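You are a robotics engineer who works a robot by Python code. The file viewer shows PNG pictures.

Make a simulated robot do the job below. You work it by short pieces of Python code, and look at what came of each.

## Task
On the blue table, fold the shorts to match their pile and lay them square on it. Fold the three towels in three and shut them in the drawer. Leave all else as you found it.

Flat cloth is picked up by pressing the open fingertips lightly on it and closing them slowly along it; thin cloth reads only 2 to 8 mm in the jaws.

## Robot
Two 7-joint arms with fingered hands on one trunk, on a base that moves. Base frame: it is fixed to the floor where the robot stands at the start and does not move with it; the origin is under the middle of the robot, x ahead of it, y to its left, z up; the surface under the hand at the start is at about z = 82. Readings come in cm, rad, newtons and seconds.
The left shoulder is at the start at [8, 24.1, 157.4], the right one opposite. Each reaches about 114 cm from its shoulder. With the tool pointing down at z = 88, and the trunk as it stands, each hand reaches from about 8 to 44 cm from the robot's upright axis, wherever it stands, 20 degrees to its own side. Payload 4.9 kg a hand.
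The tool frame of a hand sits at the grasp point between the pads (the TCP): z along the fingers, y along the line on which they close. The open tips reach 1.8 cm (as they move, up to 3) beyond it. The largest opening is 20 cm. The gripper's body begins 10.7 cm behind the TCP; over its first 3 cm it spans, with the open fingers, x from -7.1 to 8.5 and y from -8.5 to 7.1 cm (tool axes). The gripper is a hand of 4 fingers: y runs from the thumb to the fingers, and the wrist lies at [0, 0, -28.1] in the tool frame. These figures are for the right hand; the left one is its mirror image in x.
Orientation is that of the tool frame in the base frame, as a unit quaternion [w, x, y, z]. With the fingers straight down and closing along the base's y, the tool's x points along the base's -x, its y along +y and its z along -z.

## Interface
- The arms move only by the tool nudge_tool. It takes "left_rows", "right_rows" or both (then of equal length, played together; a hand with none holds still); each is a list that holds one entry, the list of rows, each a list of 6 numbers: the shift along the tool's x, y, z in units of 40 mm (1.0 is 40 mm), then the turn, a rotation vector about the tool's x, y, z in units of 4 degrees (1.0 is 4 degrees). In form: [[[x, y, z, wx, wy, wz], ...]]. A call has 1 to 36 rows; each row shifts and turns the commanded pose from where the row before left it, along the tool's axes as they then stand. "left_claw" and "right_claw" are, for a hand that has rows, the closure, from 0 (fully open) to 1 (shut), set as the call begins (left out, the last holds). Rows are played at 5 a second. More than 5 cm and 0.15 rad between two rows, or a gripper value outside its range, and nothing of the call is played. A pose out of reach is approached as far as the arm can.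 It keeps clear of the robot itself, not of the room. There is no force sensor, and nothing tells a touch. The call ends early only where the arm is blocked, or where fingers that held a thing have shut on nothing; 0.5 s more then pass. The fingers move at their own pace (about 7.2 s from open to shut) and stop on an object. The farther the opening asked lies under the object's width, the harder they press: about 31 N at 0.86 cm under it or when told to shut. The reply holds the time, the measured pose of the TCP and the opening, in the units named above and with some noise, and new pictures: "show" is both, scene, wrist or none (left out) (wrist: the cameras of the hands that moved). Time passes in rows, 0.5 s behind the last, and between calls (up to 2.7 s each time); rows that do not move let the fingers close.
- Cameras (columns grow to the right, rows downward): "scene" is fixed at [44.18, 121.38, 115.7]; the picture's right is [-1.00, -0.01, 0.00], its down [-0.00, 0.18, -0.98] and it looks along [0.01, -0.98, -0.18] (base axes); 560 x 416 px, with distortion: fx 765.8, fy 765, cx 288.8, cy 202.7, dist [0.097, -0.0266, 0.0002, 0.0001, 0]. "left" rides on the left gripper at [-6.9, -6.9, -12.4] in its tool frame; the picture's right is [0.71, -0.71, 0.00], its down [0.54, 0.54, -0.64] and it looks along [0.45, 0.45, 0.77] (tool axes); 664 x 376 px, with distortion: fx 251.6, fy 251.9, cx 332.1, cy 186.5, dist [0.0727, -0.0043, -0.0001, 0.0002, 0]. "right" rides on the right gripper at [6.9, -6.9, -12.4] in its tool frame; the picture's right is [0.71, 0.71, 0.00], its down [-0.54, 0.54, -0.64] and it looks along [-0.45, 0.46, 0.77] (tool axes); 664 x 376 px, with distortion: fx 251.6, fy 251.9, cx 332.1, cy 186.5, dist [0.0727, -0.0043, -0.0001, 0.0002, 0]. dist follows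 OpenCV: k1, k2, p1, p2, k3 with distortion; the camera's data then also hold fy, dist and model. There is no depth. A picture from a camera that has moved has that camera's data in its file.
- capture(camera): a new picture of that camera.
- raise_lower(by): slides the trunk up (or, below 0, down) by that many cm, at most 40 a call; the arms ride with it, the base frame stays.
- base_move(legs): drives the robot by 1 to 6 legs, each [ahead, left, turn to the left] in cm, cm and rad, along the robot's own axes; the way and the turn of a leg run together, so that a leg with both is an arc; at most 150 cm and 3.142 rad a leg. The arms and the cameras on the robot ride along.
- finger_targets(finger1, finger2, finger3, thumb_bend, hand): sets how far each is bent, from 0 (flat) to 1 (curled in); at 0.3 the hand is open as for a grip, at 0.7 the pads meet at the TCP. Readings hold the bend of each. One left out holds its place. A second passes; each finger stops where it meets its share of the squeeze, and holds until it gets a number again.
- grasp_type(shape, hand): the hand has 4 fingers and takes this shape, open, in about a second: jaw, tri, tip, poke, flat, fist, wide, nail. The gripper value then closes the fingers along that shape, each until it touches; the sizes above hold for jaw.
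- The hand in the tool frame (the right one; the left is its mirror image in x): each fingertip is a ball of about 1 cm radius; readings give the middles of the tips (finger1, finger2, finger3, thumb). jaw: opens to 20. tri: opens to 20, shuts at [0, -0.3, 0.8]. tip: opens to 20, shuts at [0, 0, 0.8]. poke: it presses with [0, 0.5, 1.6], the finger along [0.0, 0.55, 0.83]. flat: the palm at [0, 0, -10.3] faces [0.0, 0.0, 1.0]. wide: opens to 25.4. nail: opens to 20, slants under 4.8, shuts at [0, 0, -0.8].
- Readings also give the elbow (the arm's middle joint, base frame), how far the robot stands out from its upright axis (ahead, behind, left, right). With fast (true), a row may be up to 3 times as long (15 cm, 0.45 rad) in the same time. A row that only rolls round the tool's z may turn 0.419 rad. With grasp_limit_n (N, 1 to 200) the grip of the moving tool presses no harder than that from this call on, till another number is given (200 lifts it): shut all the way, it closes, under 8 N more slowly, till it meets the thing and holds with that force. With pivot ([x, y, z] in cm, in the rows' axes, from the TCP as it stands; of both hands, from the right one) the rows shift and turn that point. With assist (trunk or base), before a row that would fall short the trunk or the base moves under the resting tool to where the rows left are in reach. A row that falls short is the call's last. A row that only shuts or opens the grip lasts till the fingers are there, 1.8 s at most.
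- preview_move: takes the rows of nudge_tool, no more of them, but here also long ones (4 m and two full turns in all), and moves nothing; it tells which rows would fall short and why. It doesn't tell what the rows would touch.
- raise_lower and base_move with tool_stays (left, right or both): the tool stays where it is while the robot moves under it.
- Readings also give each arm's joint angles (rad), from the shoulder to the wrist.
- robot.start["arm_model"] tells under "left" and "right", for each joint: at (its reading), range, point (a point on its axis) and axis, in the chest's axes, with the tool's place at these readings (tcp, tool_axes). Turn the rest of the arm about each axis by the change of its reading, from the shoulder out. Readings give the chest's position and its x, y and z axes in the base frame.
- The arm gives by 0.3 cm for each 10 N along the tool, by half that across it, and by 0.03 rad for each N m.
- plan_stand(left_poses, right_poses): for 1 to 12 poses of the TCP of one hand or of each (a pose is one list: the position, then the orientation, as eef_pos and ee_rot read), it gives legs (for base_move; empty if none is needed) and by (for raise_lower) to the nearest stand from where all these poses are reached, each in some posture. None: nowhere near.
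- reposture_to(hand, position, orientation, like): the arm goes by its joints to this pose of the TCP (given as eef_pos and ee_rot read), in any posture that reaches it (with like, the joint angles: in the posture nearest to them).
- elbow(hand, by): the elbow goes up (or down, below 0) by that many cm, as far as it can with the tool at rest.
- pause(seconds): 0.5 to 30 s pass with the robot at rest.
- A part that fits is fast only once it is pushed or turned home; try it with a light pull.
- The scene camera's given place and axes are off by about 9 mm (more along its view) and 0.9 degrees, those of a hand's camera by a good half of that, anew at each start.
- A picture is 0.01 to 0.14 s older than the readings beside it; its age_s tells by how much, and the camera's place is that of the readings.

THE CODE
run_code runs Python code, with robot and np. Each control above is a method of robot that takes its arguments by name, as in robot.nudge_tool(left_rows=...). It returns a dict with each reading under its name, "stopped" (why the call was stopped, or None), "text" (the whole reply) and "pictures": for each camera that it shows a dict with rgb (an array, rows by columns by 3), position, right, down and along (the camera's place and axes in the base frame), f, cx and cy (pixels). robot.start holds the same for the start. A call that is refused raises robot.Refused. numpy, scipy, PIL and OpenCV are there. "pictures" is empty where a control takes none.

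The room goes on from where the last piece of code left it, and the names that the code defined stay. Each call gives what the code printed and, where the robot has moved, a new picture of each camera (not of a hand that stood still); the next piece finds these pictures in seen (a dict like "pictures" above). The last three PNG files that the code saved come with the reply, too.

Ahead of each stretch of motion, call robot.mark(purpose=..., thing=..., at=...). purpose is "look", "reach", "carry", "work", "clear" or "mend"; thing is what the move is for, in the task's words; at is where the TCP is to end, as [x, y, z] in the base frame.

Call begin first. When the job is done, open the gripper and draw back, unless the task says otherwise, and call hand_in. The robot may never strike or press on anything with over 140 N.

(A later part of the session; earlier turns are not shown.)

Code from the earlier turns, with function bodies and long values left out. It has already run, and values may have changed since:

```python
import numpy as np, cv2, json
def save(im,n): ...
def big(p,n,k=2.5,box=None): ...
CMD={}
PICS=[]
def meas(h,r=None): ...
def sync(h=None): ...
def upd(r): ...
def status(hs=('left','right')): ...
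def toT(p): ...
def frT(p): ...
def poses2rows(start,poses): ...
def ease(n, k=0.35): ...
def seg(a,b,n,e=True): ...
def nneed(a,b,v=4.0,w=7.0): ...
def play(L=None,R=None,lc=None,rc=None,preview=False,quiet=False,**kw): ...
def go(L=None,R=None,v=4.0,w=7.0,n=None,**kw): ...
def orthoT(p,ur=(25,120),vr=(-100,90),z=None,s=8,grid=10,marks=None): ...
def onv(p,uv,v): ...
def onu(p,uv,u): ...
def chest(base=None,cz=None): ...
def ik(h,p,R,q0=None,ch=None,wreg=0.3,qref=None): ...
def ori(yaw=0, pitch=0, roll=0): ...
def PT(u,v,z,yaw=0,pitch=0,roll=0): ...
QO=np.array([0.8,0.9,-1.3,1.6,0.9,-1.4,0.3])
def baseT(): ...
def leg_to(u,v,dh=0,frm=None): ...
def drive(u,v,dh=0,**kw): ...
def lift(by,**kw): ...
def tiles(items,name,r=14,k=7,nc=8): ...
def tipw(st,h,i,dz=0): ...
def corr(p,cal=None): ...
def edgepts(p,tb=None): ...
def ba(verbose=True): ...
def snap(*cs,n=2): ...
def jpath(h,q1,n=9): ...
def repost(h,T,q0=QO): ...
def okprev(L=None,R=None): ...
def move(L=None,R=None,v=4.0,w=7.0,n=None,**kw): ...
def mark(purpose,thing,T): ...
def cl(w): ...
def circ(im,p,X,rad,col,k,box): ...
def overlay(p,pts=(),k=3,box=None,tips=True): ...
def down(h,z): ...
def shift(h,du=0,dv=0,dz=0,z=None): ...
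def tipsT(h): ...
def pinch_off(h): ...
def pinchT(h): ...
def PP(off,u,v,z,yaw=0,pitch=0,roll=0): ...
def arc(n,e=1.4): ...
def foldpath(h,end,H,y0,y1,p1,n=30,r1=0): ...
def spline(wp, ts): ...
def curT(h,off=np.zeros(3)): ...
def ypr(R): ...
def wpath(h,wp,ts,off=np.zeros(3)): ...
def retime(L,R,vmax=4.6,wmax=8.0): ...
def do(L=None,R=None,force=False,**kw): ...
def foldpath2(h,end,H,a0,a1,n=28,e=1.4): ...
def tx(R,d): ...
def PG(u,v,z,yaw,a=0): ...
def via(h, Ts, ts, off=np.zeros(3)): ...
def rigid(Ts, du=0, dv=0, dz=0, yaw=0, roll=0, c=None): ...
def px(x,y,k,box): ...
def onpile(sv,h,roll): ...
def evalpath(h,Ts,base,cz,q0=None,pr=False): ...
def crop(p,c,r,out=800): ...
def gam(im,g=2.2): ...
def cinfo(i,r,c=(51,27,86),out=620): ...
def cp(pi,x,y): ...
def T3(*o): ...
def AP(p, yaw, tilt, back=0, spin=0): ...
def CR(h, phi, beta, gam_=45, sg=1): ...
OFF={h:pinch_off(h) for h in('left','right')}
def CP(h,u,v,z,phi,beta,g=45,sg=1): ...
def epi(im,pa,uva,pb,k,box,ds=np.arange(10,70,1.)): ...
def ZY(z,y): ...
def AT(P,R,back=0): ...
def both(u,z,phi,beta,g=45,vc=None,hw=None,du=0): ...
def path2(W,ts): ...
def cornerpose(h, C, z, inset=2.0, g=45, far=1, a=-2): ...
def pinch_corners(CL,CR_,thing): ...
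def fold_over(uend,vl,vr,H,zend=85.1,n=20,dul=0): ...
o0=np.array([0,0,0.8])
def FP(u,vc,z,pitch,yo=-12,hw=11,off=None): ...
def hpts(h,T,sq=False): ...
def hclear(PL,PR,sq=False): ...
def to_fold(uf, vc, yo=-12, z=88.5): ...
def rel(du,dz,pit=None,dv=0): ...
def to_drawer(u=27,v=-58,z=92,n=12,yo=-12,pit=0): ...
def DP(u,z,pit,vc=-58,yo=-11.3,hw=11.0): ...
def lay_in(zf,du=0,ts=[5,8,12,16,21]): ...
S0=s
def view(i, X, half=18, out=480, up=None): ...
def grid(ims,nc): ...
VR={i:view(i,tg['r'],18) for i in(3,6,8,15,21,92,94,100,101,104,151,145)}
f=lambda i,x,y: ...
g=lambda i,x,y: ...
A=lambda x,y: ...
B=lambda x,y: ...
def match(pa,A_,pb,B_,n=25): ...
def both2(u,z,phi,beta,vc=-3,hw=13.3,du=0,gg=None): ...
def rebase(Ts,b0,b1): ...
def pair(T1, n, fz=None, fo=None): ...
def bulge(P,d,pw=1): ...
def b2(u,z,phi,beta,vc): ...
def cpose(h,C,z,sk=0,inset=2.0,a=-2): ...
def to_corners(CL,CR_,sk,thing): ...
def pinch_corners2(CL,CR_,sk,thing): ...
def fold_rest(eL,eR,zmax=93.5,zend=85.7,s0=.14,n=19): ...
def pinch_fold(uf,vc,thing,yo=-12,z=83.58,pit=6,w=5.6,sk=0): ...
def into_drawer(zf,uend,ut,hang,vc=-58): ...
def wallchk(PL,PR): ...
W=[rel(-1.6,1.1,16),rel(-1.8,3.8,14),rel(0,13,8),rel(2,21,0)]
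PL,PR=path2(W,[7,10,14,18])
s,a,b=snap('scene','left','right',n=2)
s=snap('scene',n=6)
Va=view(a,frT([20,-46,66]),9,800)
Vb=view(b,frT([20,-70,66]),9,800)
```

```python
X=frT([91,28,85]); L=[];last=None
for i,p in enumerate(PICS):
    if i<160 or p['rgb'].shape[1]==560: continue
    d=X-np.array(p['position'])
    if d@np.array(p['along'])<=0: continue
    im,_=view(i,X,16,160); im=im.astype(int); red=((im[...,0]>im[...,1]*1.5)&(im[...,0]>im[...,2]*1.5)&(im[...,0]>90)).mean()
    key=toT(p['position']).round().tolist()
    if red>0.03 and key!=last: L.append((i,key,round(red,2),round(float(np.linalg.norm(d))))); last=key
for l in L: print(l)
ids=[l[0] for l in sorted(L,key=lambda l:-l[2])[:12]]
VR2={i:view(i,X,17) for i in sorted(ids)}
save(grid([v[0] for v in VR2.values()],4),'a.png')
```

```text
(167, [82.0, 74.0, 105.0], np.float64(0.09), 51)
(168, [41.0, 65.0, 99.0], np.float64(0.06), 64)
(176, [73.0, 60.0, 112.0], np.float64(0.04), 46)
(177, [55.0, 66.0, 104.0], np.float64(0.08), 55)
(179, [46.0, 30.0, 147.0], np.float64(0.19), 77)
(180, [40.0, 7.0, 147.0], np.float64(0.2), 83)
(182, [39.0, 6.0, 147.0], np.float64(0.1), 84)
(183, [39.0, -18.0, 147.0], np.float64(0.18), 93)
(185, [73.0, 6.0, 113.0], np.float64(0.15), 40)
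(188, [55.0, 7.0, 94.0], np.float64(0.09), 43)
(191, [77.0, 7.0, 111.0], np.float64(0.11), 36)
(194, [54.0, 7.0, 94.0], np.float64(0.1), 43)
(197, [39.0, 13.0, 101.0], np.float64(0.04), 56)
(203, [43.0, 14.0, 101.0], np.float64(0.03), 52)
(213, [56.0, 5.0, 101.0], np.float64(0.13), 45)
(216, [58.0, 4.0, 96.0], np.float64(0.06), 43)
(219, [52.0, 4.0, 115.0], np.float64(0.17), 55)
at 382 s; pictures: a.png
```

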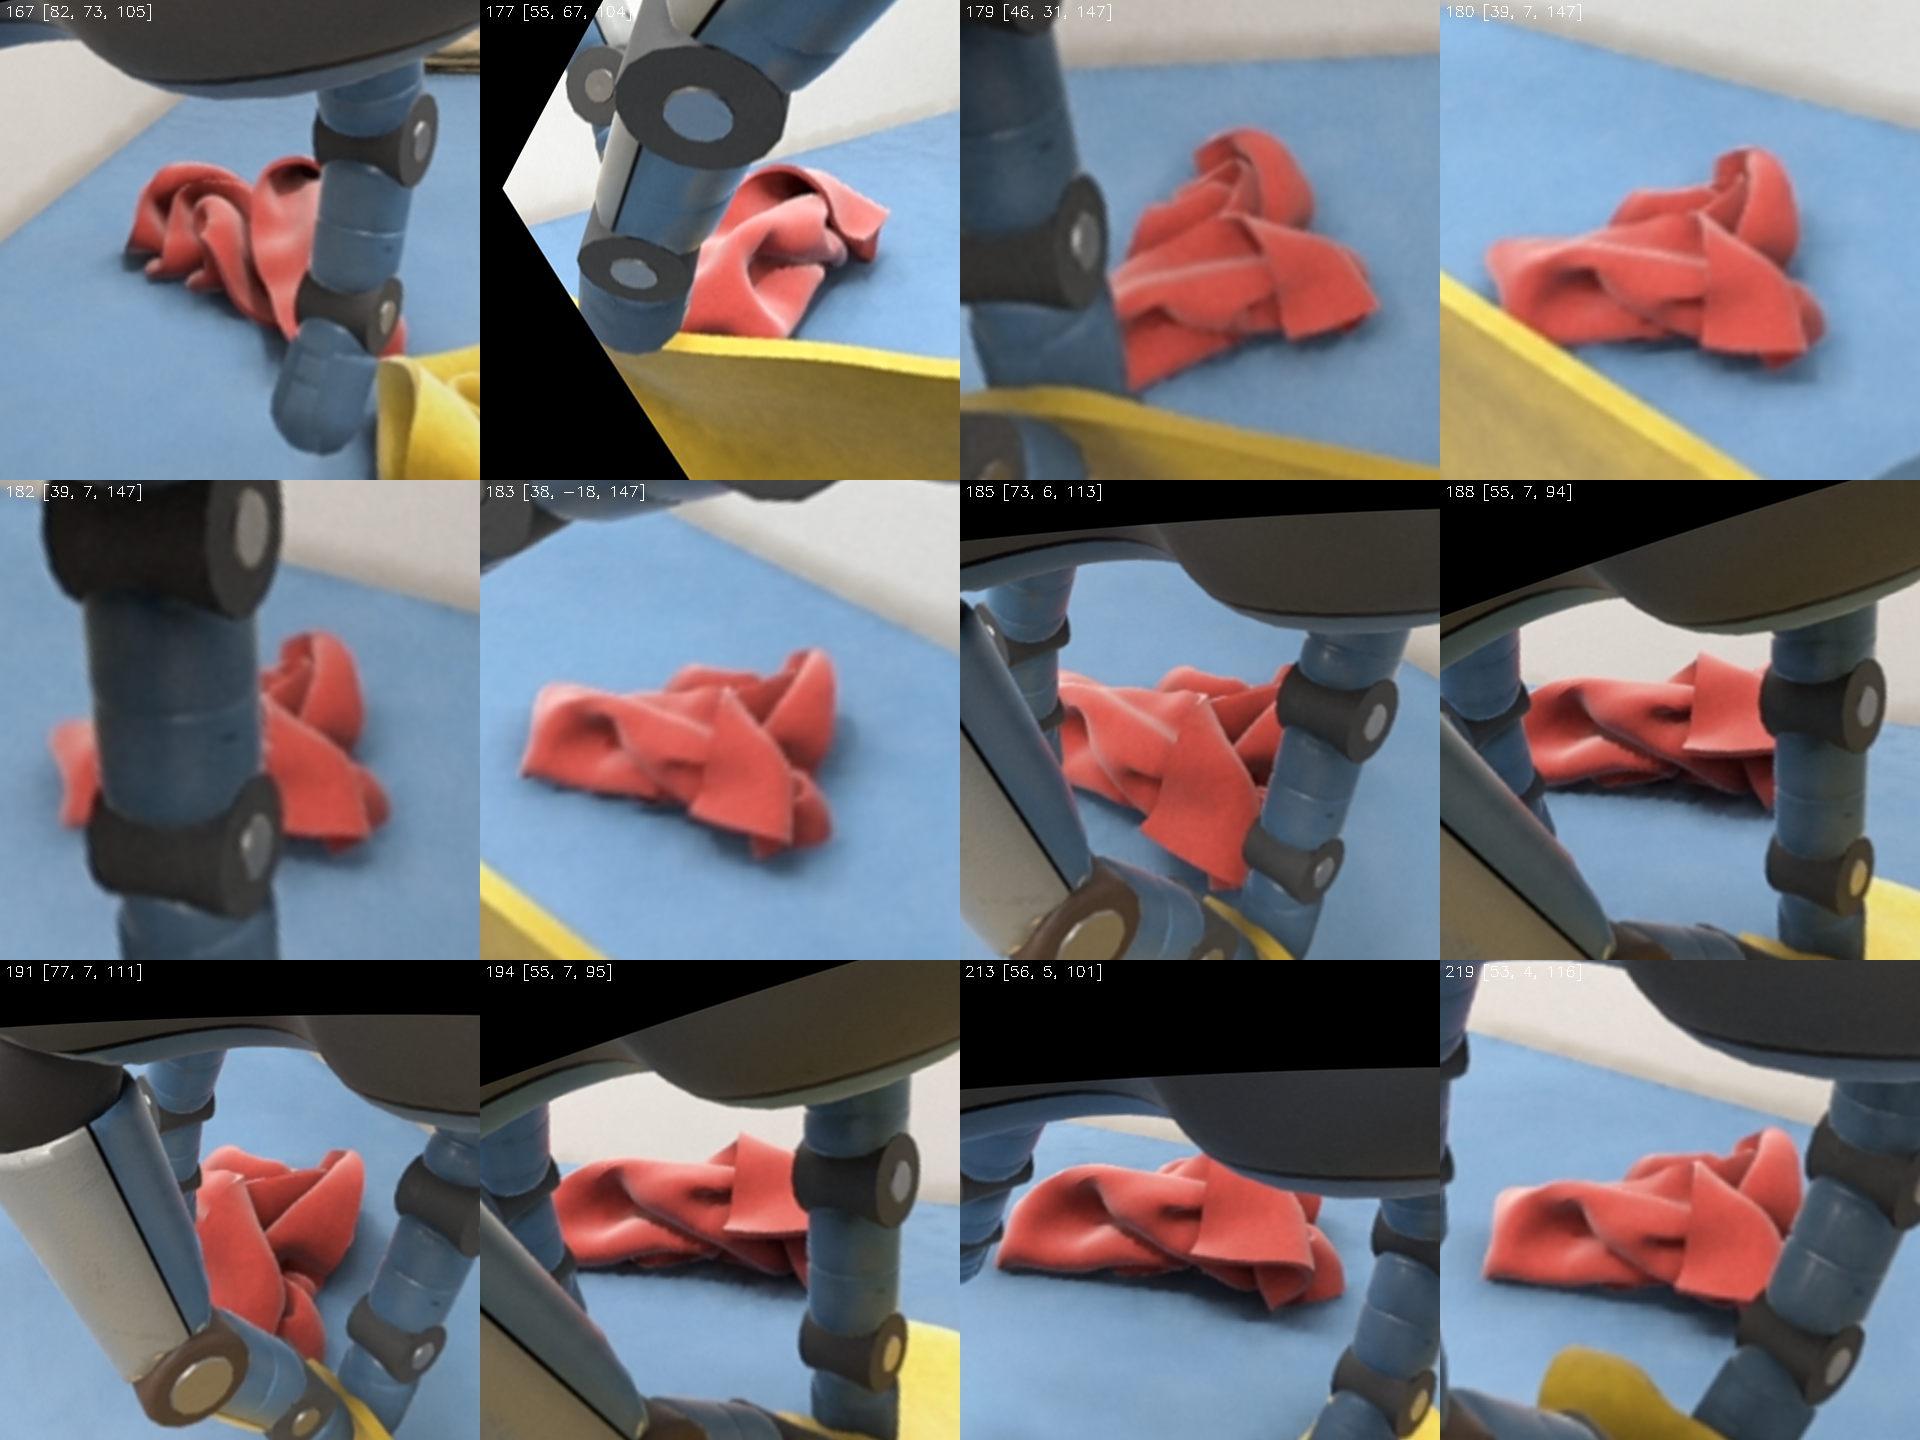

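```python
X=frT([86,36,84])
VR3={i:view(i,X,11,480) for i in(167,168,176,177,179,180,183,92,94,213,219)}
save(grid([v[0] for v in VR3.values()]+[view(s,X,11,480)[0]],4),'a.png')
g=lambda i,x,y:VR2[i][1](x,y)
print('R1',T3(g(179,328,338),g(180,261,350),g(183,210,330),g(185,181,348),g(188,241,267),g(194,242,269),g(213,231,290),g(219,235,325),(S0,px(303,352,7,(0,215)))))
print('R1 no scene',T3(g(179,328,338),g(180,261,350),g(183,210,330),g(185,181,348),g(188,241,267),g(194,242,269),g(213,231,290),g(219,235,325),g(177,375,232)))
print('peak',T3(g(179,275,216),g(180,260,213),g(183,245,210),g(185,245,213),g(188,262,173),g(194,262,172),g(219,256,200)))
```

```text
R1 (array([82.2, 22.8, 85.8]), np.float64(1.1))
R1 no scene (array([82.4, 22.9, 85.8]), np.float64(4.8))
peak (array([89.4, 25.7, 90. ]), np.float64(1.9))
at 382 s; pictures: a.png
```

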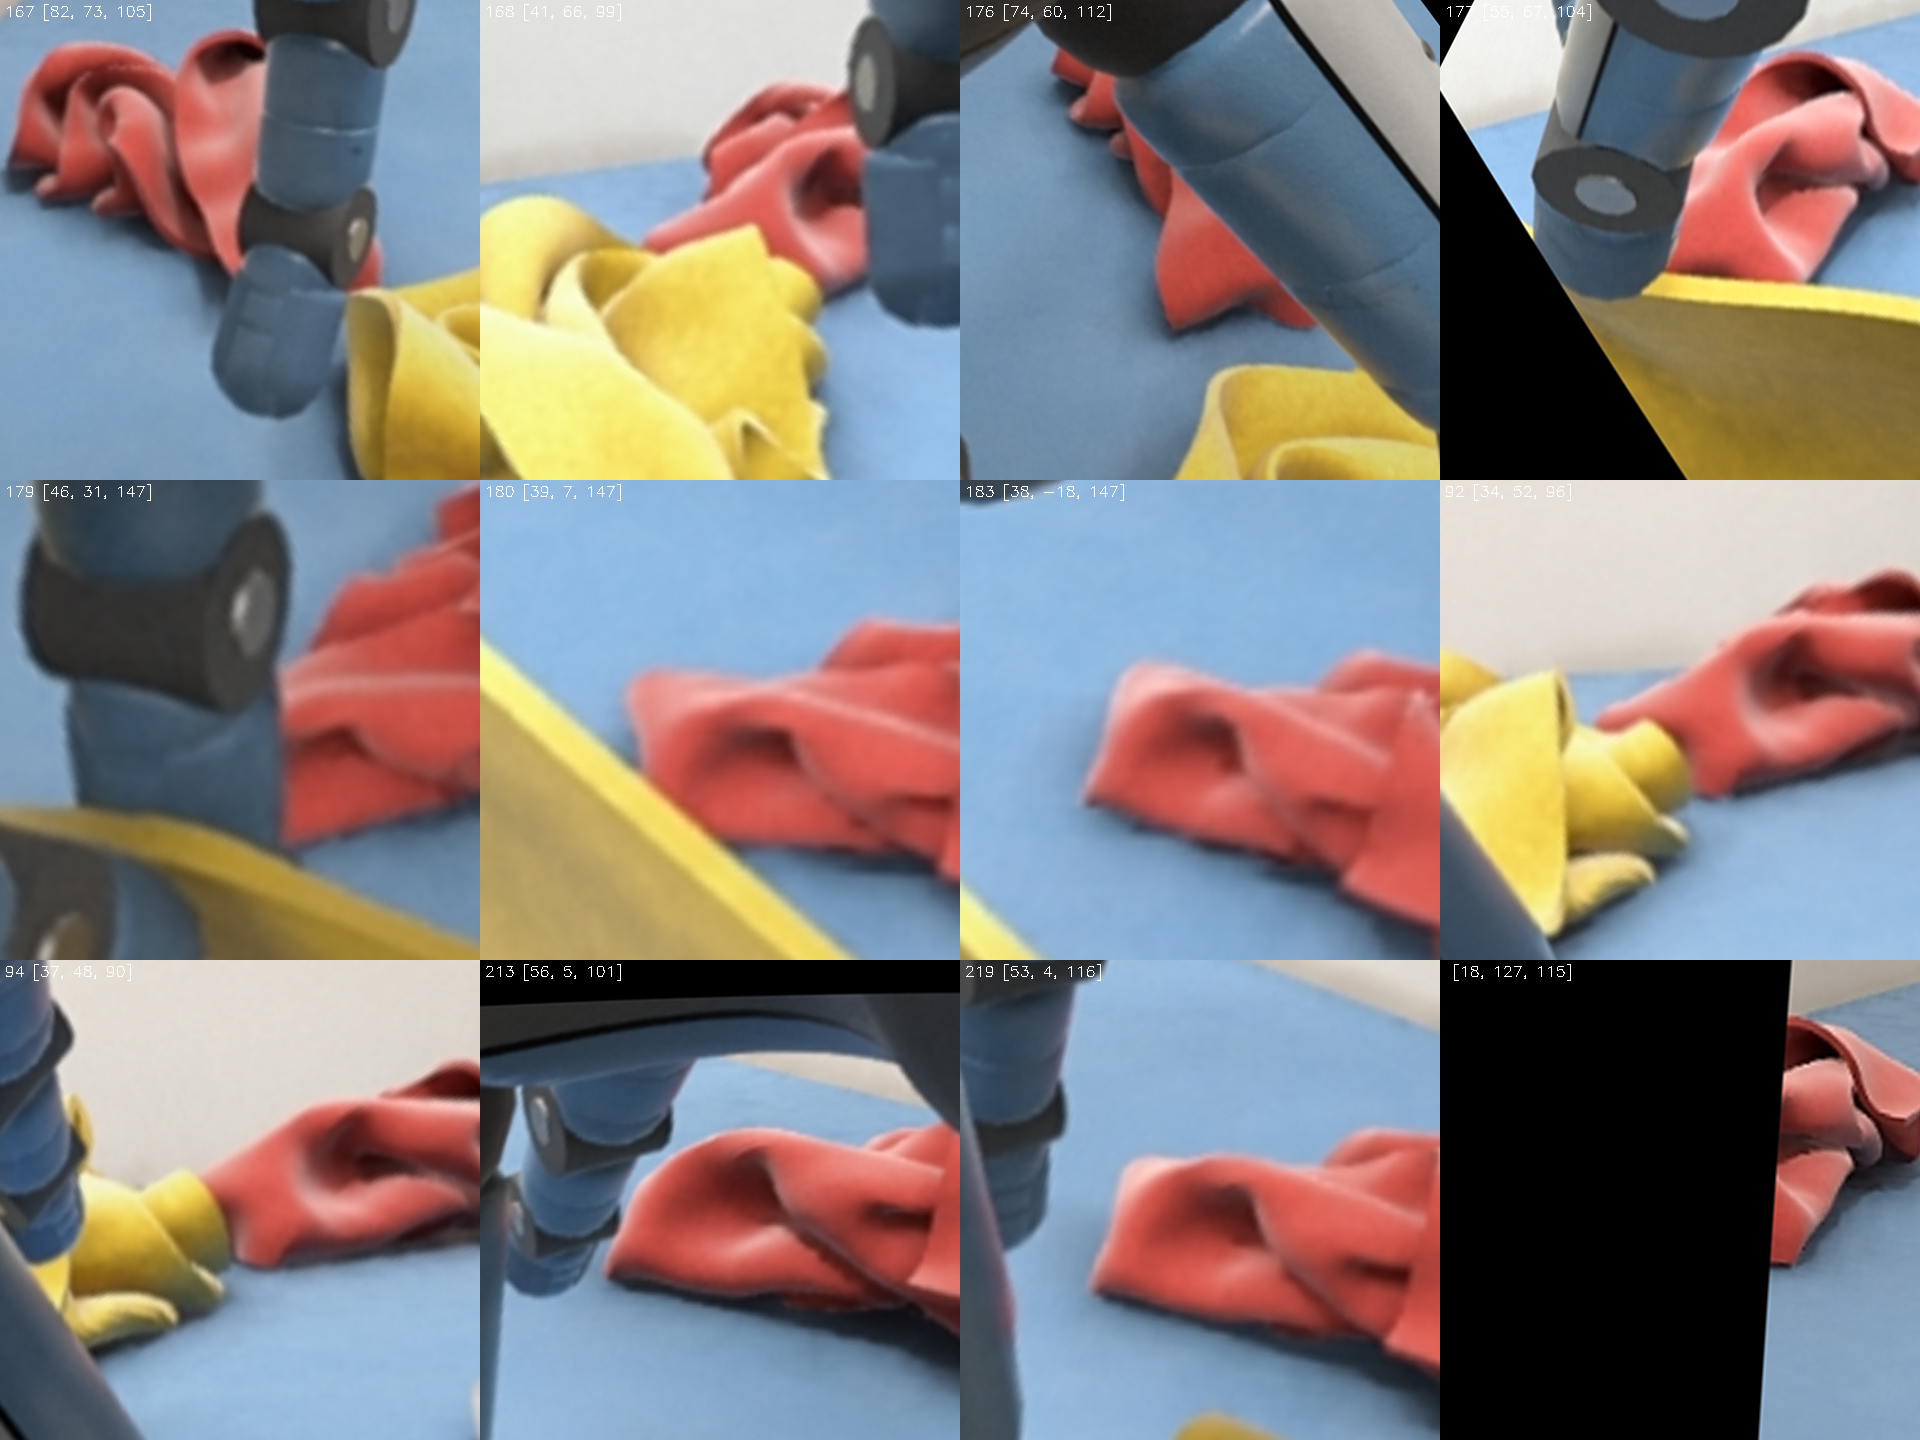

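```python
g3=lambda i,x,y:VR3[i][1](x,y)
print(T3(g3(176,212,332),g3(92,157,240)),T3(g3(176,212,332),g3(180,148,207)),T3(g3(176,212,332),g3(168,163,243)),T3(g3(176,212,332),g3(92,157,240),g3(180,148,207),g(101,50,255) if 101 in VR2 else VR[101][1](50,255)))
R1=np.array([82.2,22.8,85.8]); RC=np.array([84.3,42,83])
for base in[(8,22,0),(10,28,0),(12,24,0),(10,34,-10),(10,20,10),(12,30,0)]:
    L=[PG(*RC[:2],94,70,2),PG(*RC[:2],84,70,2),PG(*RC[:2],84,85,10)]
    R=[AP(R1,-30,35,10),AP(R1,-30,35,0.8),AP(R1,-30,50,0.8)]
    print(base,[tuple(map(float,evalpath('left',[t],base,152.4,[0.166,1.194,-1.941,0.754,1.848,-1.108,1.258]))) for t in L],[tuple(map(float,evalpath('right',[t],base,152.4,QO))) for t in R])
```

```text
(array([84.6, 40.7, 84.2]), np.float64(4.6)) (array([85.2, 40.8, 83.7]), np.float64(3.4)) (array([84.2, 41.5, 85. ]), np.float64(3.4)) (array([85.1, 40.6, 84.2]), np.float64(5.8))
(8, 22, 0) [(0.67, 0.0), (0.67, 0.0), (0.69, 0.0)] [(0.33, 0.0), (0.56, 0.0), (0.54, 0.0)]
(10, 28, 0) [(0.68, 0.0), (0.67, 0.0), (0.69, 0.0)] [(0.32, 0.0), (0.54, 0.0), (0.54, 0.0)]
(12, 24, 0) [(0.67, 0.0), (0.66, 0.0), (0.68, 0.0)] [(0.28, 0.0), (0.5, 0.0), (0.49, 0.0)]
(10, 34, -10) [(0.68, 0.0), (0.67, 0.0), (0.7, 0.0)] [(0.39, 0.0), (0.62, 0.0), (0.64, 0.0)]
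(10, 20, 10) [(0.69, 0.0), (0.68, 0.0), (0.71, 0.0)] [(0.27, 0.0), (0.46, 0.0), (0.46, 0.0)]
(12, 30, 0) [(0.68, 0.0), (0.67, 0.0), (0.69, 0.0)] [(0.33, 0.0), (0.52, 0.0), (0.55, 0.0)]
at 382 s; pictures: none, as the robot has not moved
```

```python
mark('reach','red towel',frT(R1))
r=drive(8,22,0)
print(curT('left'),curT('right'),ypr(CMD['left'][1]),ypr(CMD['right'][1]))
RC=np.array([84.9,40.9,83.8])
TL=PG(84.3,40.5,95.5,68,4);TR=AP(R1,-30,35,10)
PL=via('left',[PT(52,24,93,43),PT(66,38,98,55),TL],[5,11,18])
PR=via('right',[PT(70,3,90,40),PT(72,12,95,8,12),TR],[5,11,18])
print(hclear(PL,PR)); print(evalpath('left',PL[::2],None,None),evalpath('right',PR[::2],None,None))
for P,h in((PL,'left'),(PR,'right')):
    print(h,[round(float(min([9]+[x[2]-rr for x,rr in zip([toT(q)-[0,0,90] for q in hpts(h,T)[0]],hpts(h,T)[1]) if 79<x[0]<106 and 14<x[1]<43])),1) for T in P])
```

```text
left pos [54.67  6.21 88.7 ] T [52.15 17.53 88.7 ] err [0. 0. 0.] rot err deg 0.0 w 5.54 q [0.382, 1.054, -2.03, 1.862, 0.922, -1.344, 2.449] elbow [63.1, 45.0, 128.8]
right pos [69.73 -9.72 88.78] T [70.22  5.11 88.78] err [0. 0. 0.] rot err deg 0.0 w 5.47 q [0.759, 1.154, -1.986, 1.648, 1.089, -1.223, 0.295] elbow [41.3, -36.1, 132.8]
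t 384.9 stopped None base [12.15, 20.15, -0.201] chest [13.01, 19.82, 152.43]
baseT [ 7.66 22.25  0.58]
[52.15367828 17.53188073 88.7       ] [70.21831753  5.11264933 88.78      ] [44.35825     0.17578865  0.18630817] [44.35805964  0.14273499  0.076627  ]
[ 0.5 -0.3 -1.2 -2.3 -1.3  0.   1.4  2.9  4.6  5.9  6.8  6.   5.   3.5  2.   0.5 -1.2 -1.4]
(np.float64(0.47), np.float64(0.0)) (np.float64(0.44), np.float64(0.0))
left [9.0, 9.0, 9.0, 9.0, 9.0, 9.0, 9.0, 9.0, 9.0, 9.0, 9.0, 7.9, 7.8, 7.7, 7.4, 6.9, 4.5, 3.6]
right [9.0, 9.0, 9.0, 9.0, 9.0, 9.0, 9.0, 9.0, 9.0, 9.0, 9.0, 9.0, 9.0, 9.0, 9.0, 3.9, 3.8, 3.7]
at 385 s; pictures: scene, right, left
```

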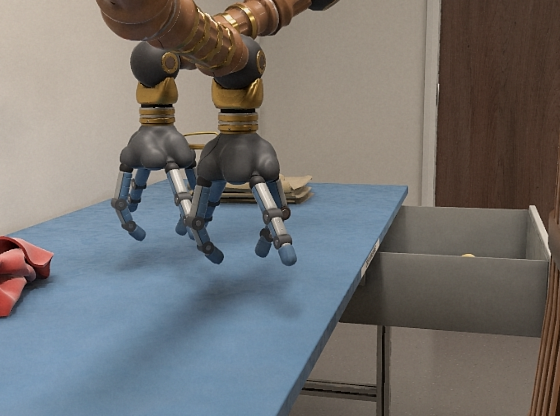

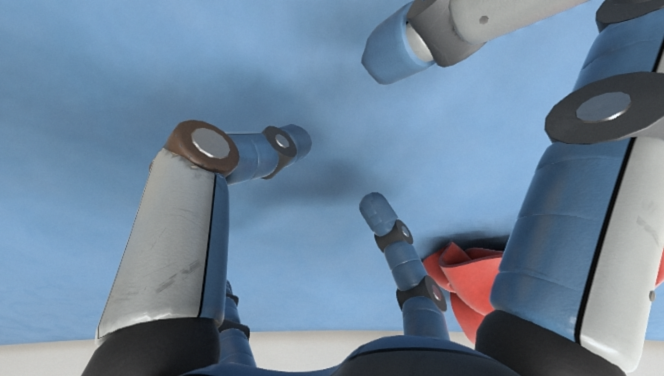

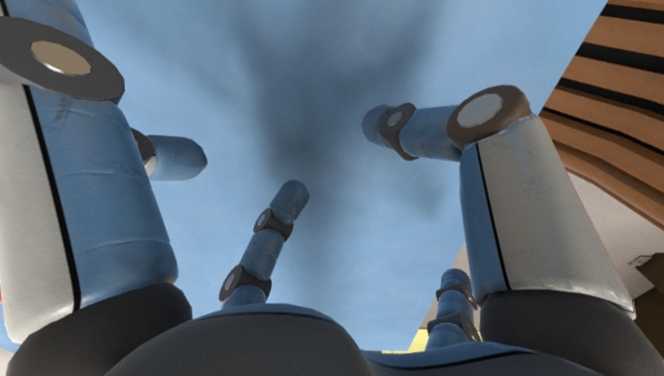

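```python
TL=PG(85,47,96.5,66,4);TR=AP(R1,-25,35,8)
PL=via('left',[PT(49.5,21,90.5,44),PT(52,28,94,46),PT(68,42,98,55),TL],[4,7,13,19])
PR=via('right',[PT(72.5,2.5,89.5,44),PT(73,3.5,92,36,3),PT(74,13,95,5,15),TR],[4,7,13,19])
print(hclear(PL,PR),hclear([TL]*3,[AP(R1,-25,35,k) for k in(5,2,0)]))
if hclear(PL,PR).min()>0.3:
    r=do(PL,PR,lc=cl(4),rc=cl(3.2))
    s,a,b=snap('scene','left','right',n=2); iA3,iB3,iS3=a,b,s
    save(overlay(a,[frT(RC),frT(R1)],2.8,None,False),'a.png');save(overlay(b,[frT(R1),frT(RC)],2.8,None,False),'b.png')
```

```text
[2.1 2.  1.6 1.2 1.1 0.9 1.6 2.4 3.2 4.3 5.6 6.7 7.7 8.6 8.2 7.  5.9 4.8 3.7] [5.7 7.8 9.2]
left pos [92.97 28.25 96.47] T [84.98 47.11 96.47] err [ 0.01  0.11 -0.03] rot err deg 0.2 w 4.03 q [0.654, 1.286, -1.826, 1.246, 1.438, -1.227, 1.782] elbow [65.2, 56.9, 138.9]
right pos [81.53  7.88 92.29] T [78.07 24.8  92.29] err [ 0.04  0.05 -0.06] rot err deg 0.2 w 3.2 q [0.279, 0.89, -1.703, 1.513, 0.29, -1.567, 1.815] elbow [47.7, -17.6, 123.9]
t 389.9 stopped None base [12.15, 20.15, -0.201] chest [13.16, 20.02, 152.4]
at 390 s; pictures: scene, right, left, a.png, b.png
```

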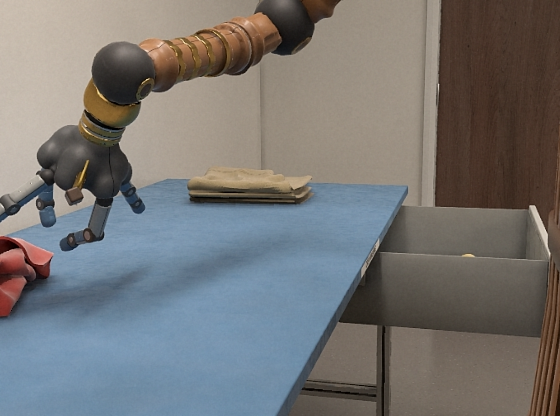

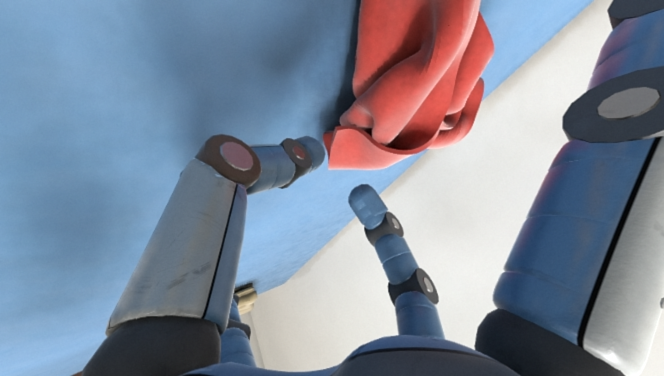

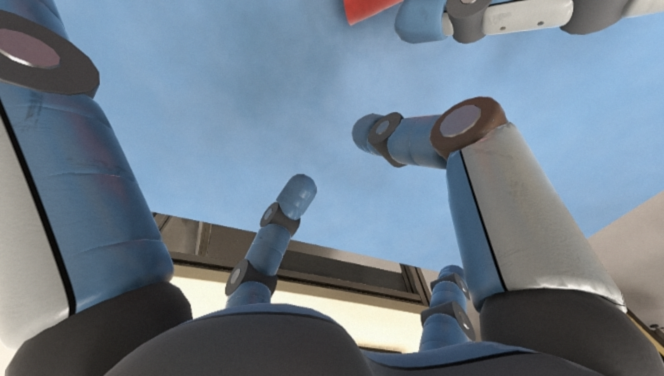

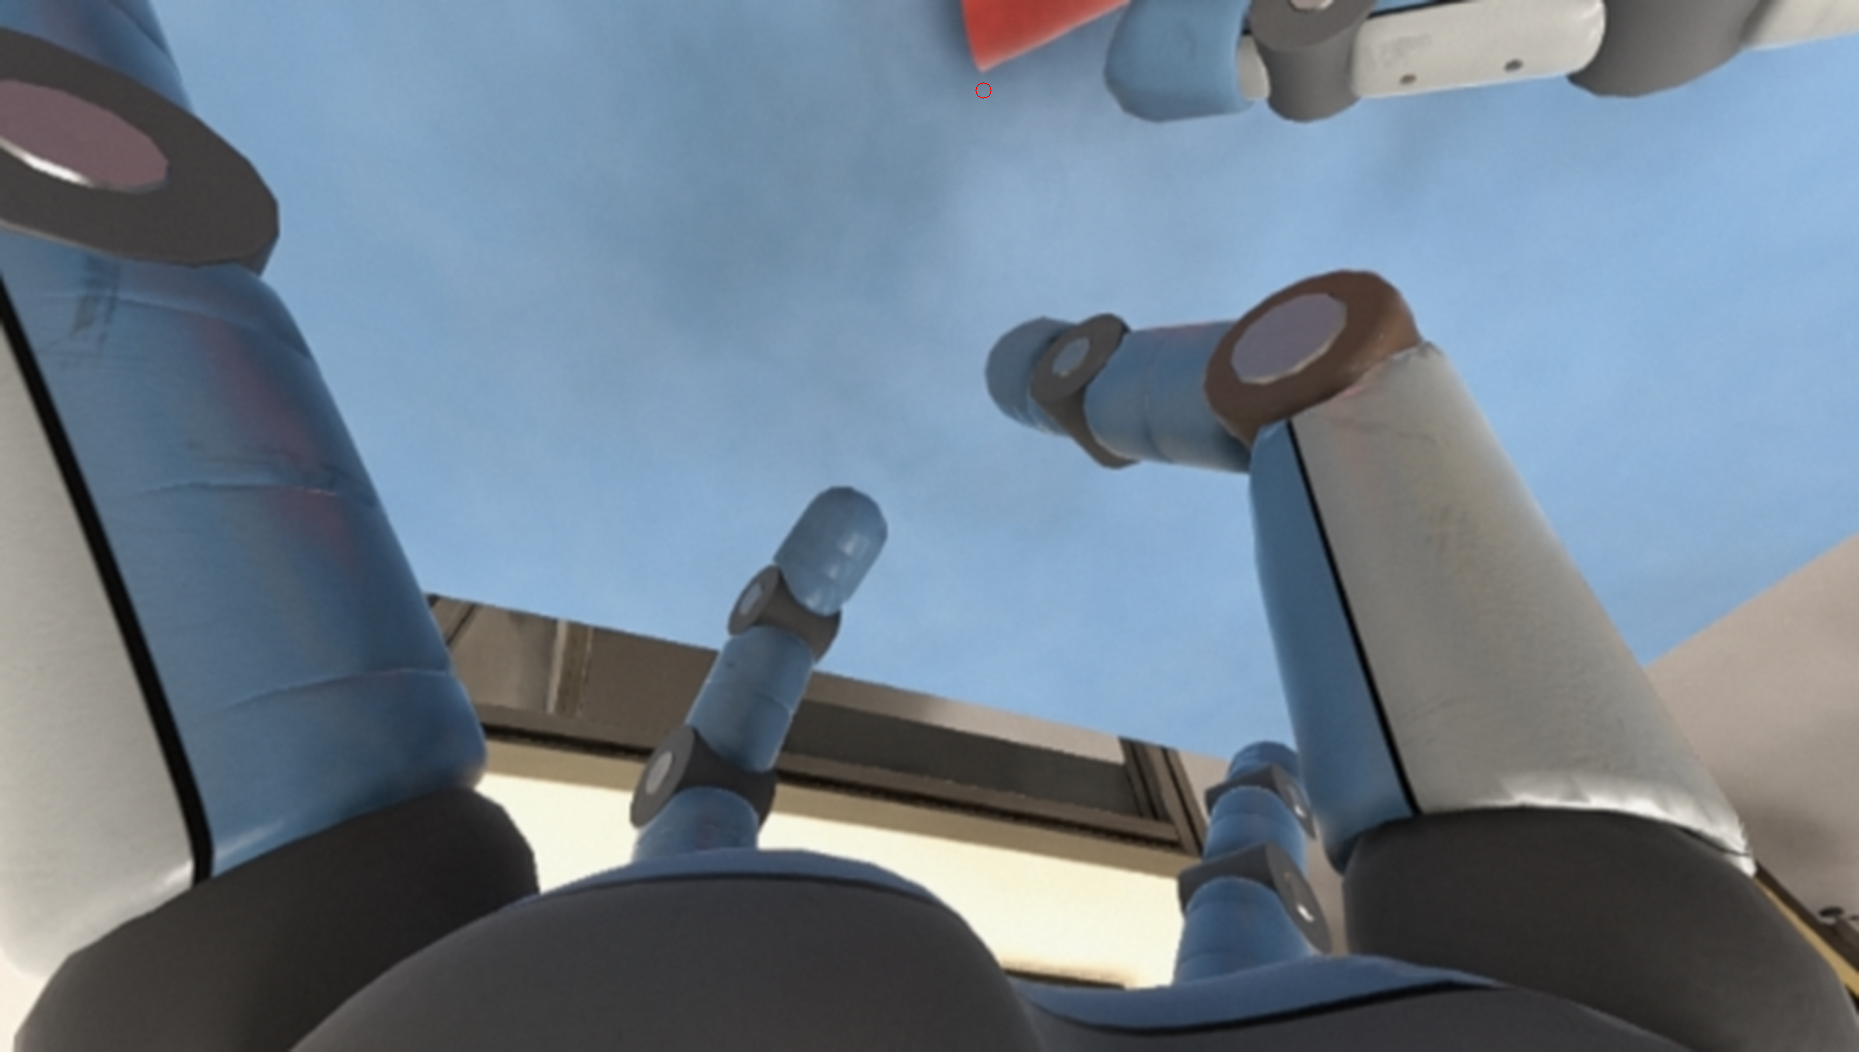

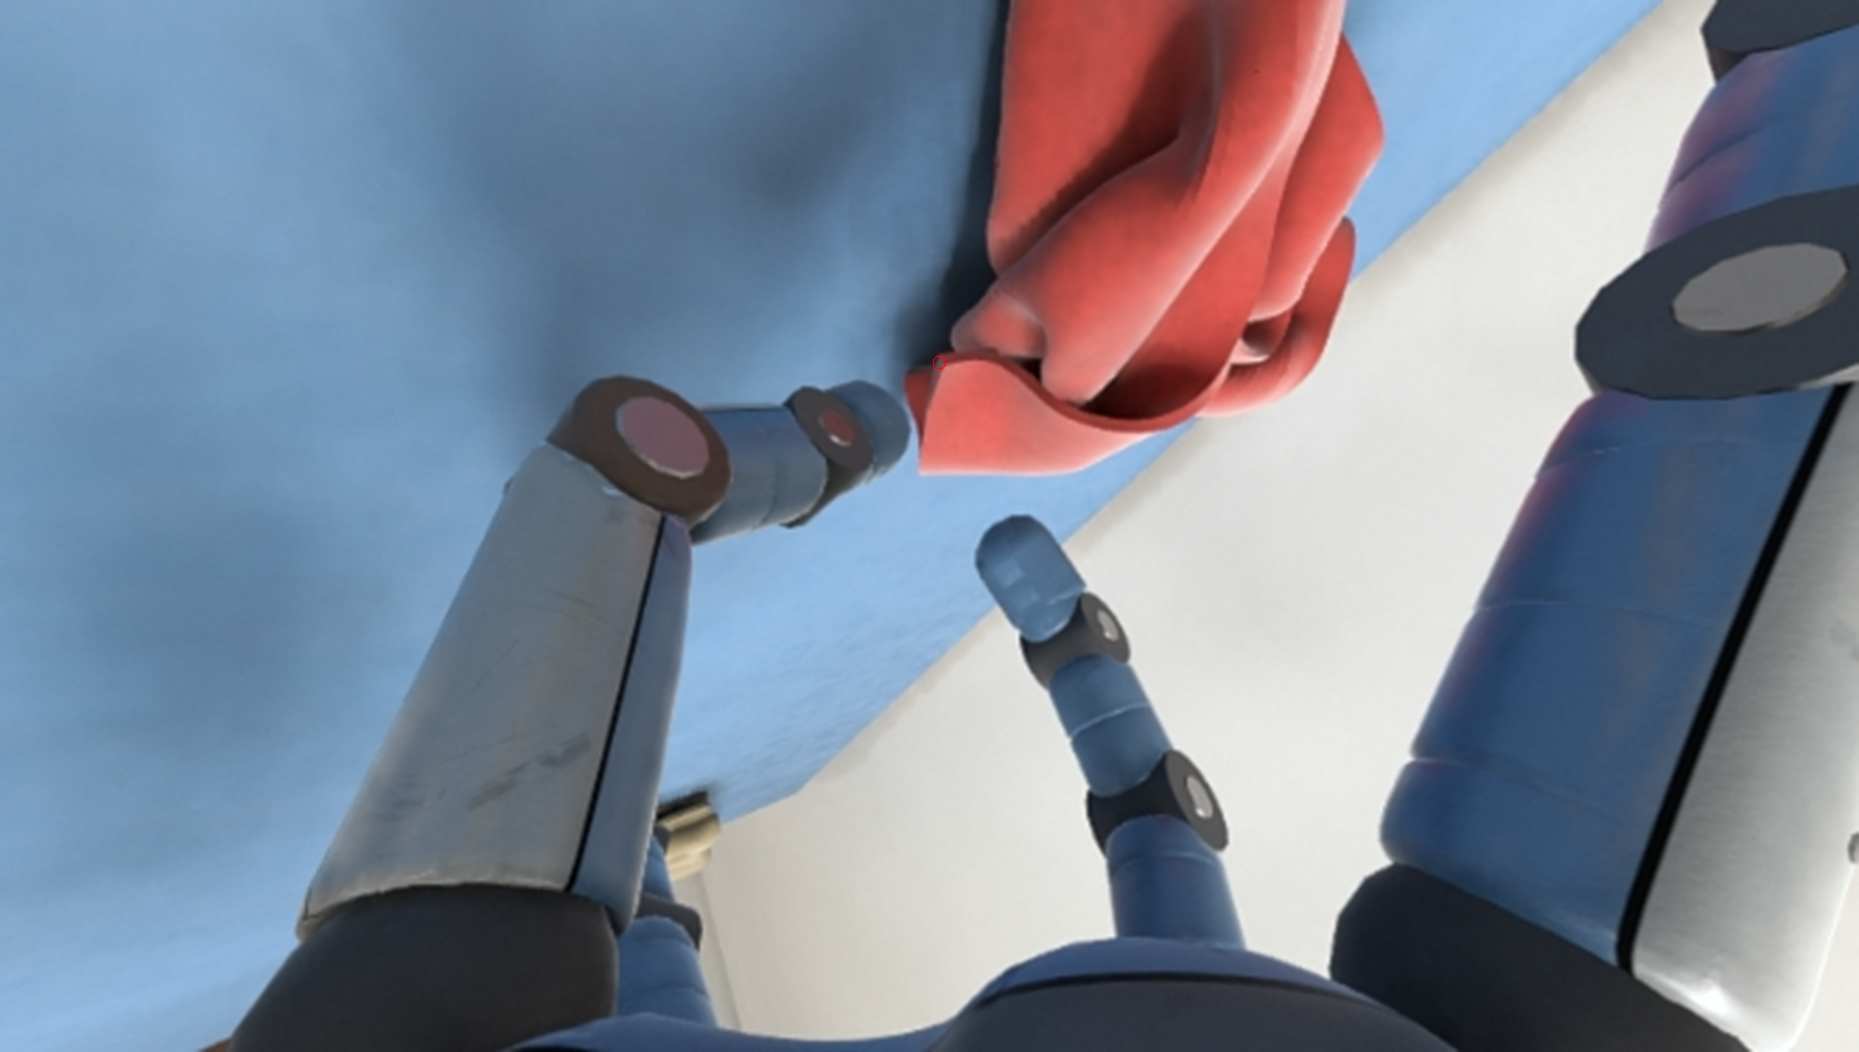

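```python
pR=np.array([83.9,21.95,85.55]); RR=AP(pR,-25,43)[1]
dh=np.array([.906,-.423,0])
P=via('right',[AT(pR-2.8*dh+[0,0,1.2],RR),AT(pR,RR)],[7,12],o0)
print(hclear([CMD['left']]*len(P),P).min())
mark('reach','red towel',P[-1])
r=do(None,P)
s,b=snap('scene','right',n=2); print(tipsT('right'))
save(overlay(b,[frT(pR)],4,(194,50,464,260),False),'a.png');save(overlay(s,[frT(pR)],8,(0,200,120,320),False),'b.png')
```

```text
4.3
right pos [86.16  4.19 86.12] T [83.37 22.16 86.12] err [-0.04 -0.01 -0.02] rot err deg 0.2 w 3.2 q [0.215, 0.855, -1.738, 1.257, 0.138, -1.393, 1.871] elbow [47.4, -15.0, 122.7]
t 393.2 stopped None base [12.15, 20.15, -0.201] chest [13.18, 20.03, 152.52]
[[85.48, 21.16, 87.19], [82.11, 22.76, 83.81]]
at 393 s; pictures: scene, right, a.png, b.png
```

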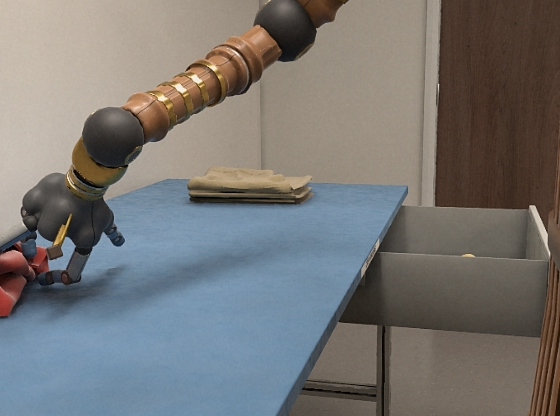

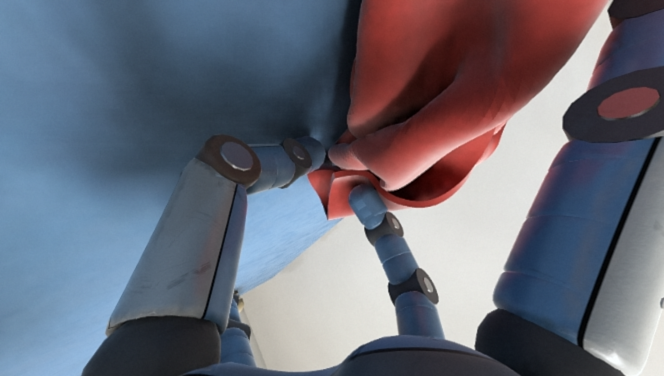

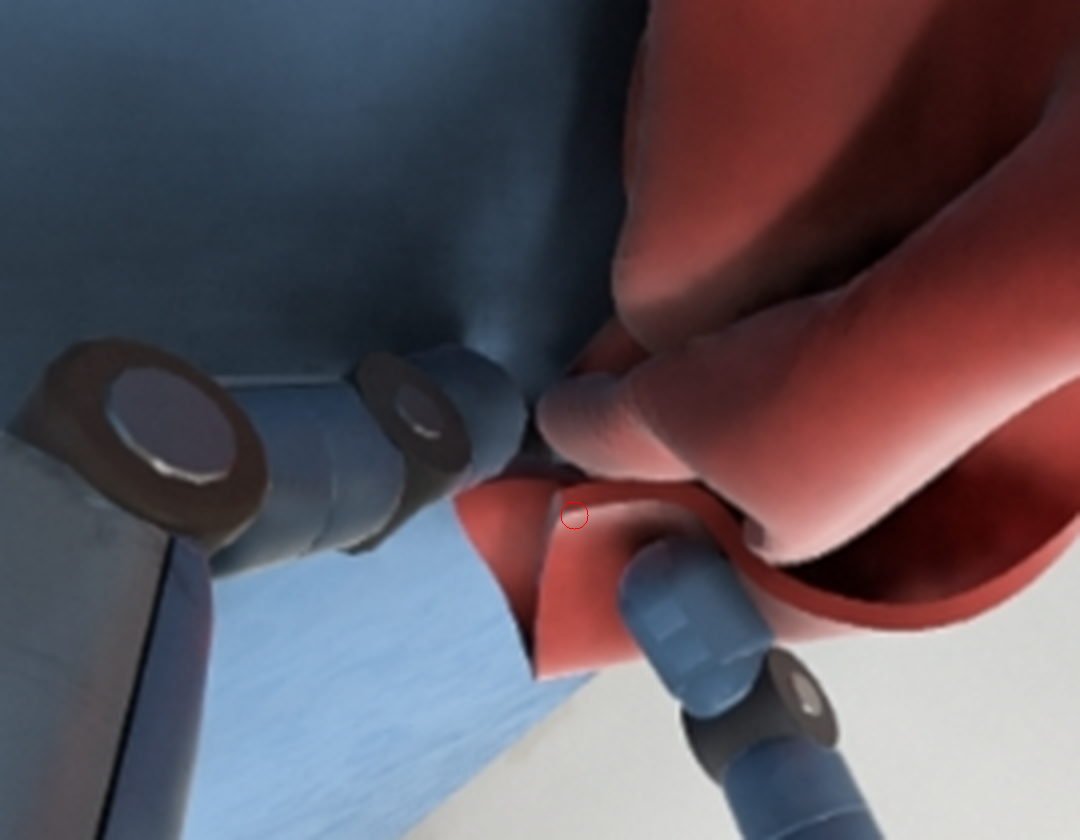

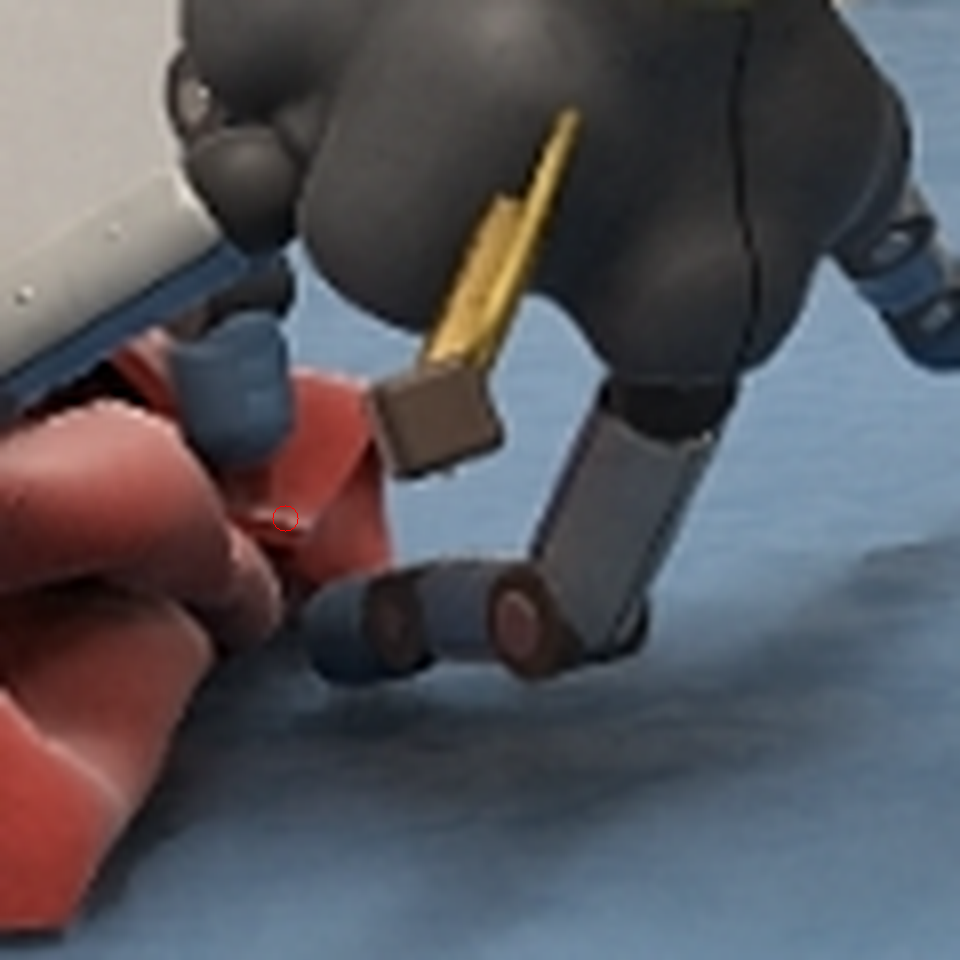

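```python
print(T3((b,px(557,492,4,(194,50))),(s,px(308,535,8,(0,200)))), T3((b,px(537,677,4,(194,50))),(s,px(375,385,8,(0,200)))))
print(T3((iB3,px(941,357,2.8,(0,0))),(iS3,px(303,352,7,(0,215)))), T3((iB3,px(921,474,2.8,(0,0))),(iS3,px(378,268,7,(0,215)))))
print(T3((b,px(540,410,4,(194,50))),(s,px(280,610,8,(0,200)))))
print(T3((iA3,px(983,70,2.8,(0,0))),g3(176,212,332)))
```

```text
(array([82.1, 24. , 85.9]), np.float64(0.3)) (array([85.7, 15.5, 86.7]), np.float64(0.0))
(array([81.9, 23.2, 85.9]), np.float64(0.8)) (array([83.8, 17. , 86.3]), np.float64(1.3))
(array([83.4, 23.1, 84.1]), np.float64(0.5))
(array([85. , 40.5, 82.9]), np.float64(0.4))
at 393 s; pictures: none, as the robot has not moved
```

```python
P=seg(CMD['right'],shift('right',.15,-.4,1.1),3)
r=play(None,P+[P[-1]]*6,rc=1)
OFF['right']=pinch_off('right')
s,b=snap('scene','right',n=2); print(tipsT('right'))
save(overlay(b,[],4,(194,50,464,260),False),'a.png');save(overlay(s,[],8,(0,200,120,320),False),'b.png')
```

```text
right pos [86.19  3.71 87.17] T [83.5  21.69 87.17] err [-0.07 -0.07 -0.07] rot err deg 0.2 w 0.0 q [0.236, 0.874, -1.754, 1.293, 0.154, -1.41, 1.869] elbow [47.6, -15.9, 123.2]
t 395.5 stopped None base [12.15, 20.15, -0.201] chest [13.18, 20.02, 152.46]
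[[84.87, 20.95, 86.89], [83.81, 21.56, 86.17]]
at 395 s; pictures: scene, right, a.png, b.png
```

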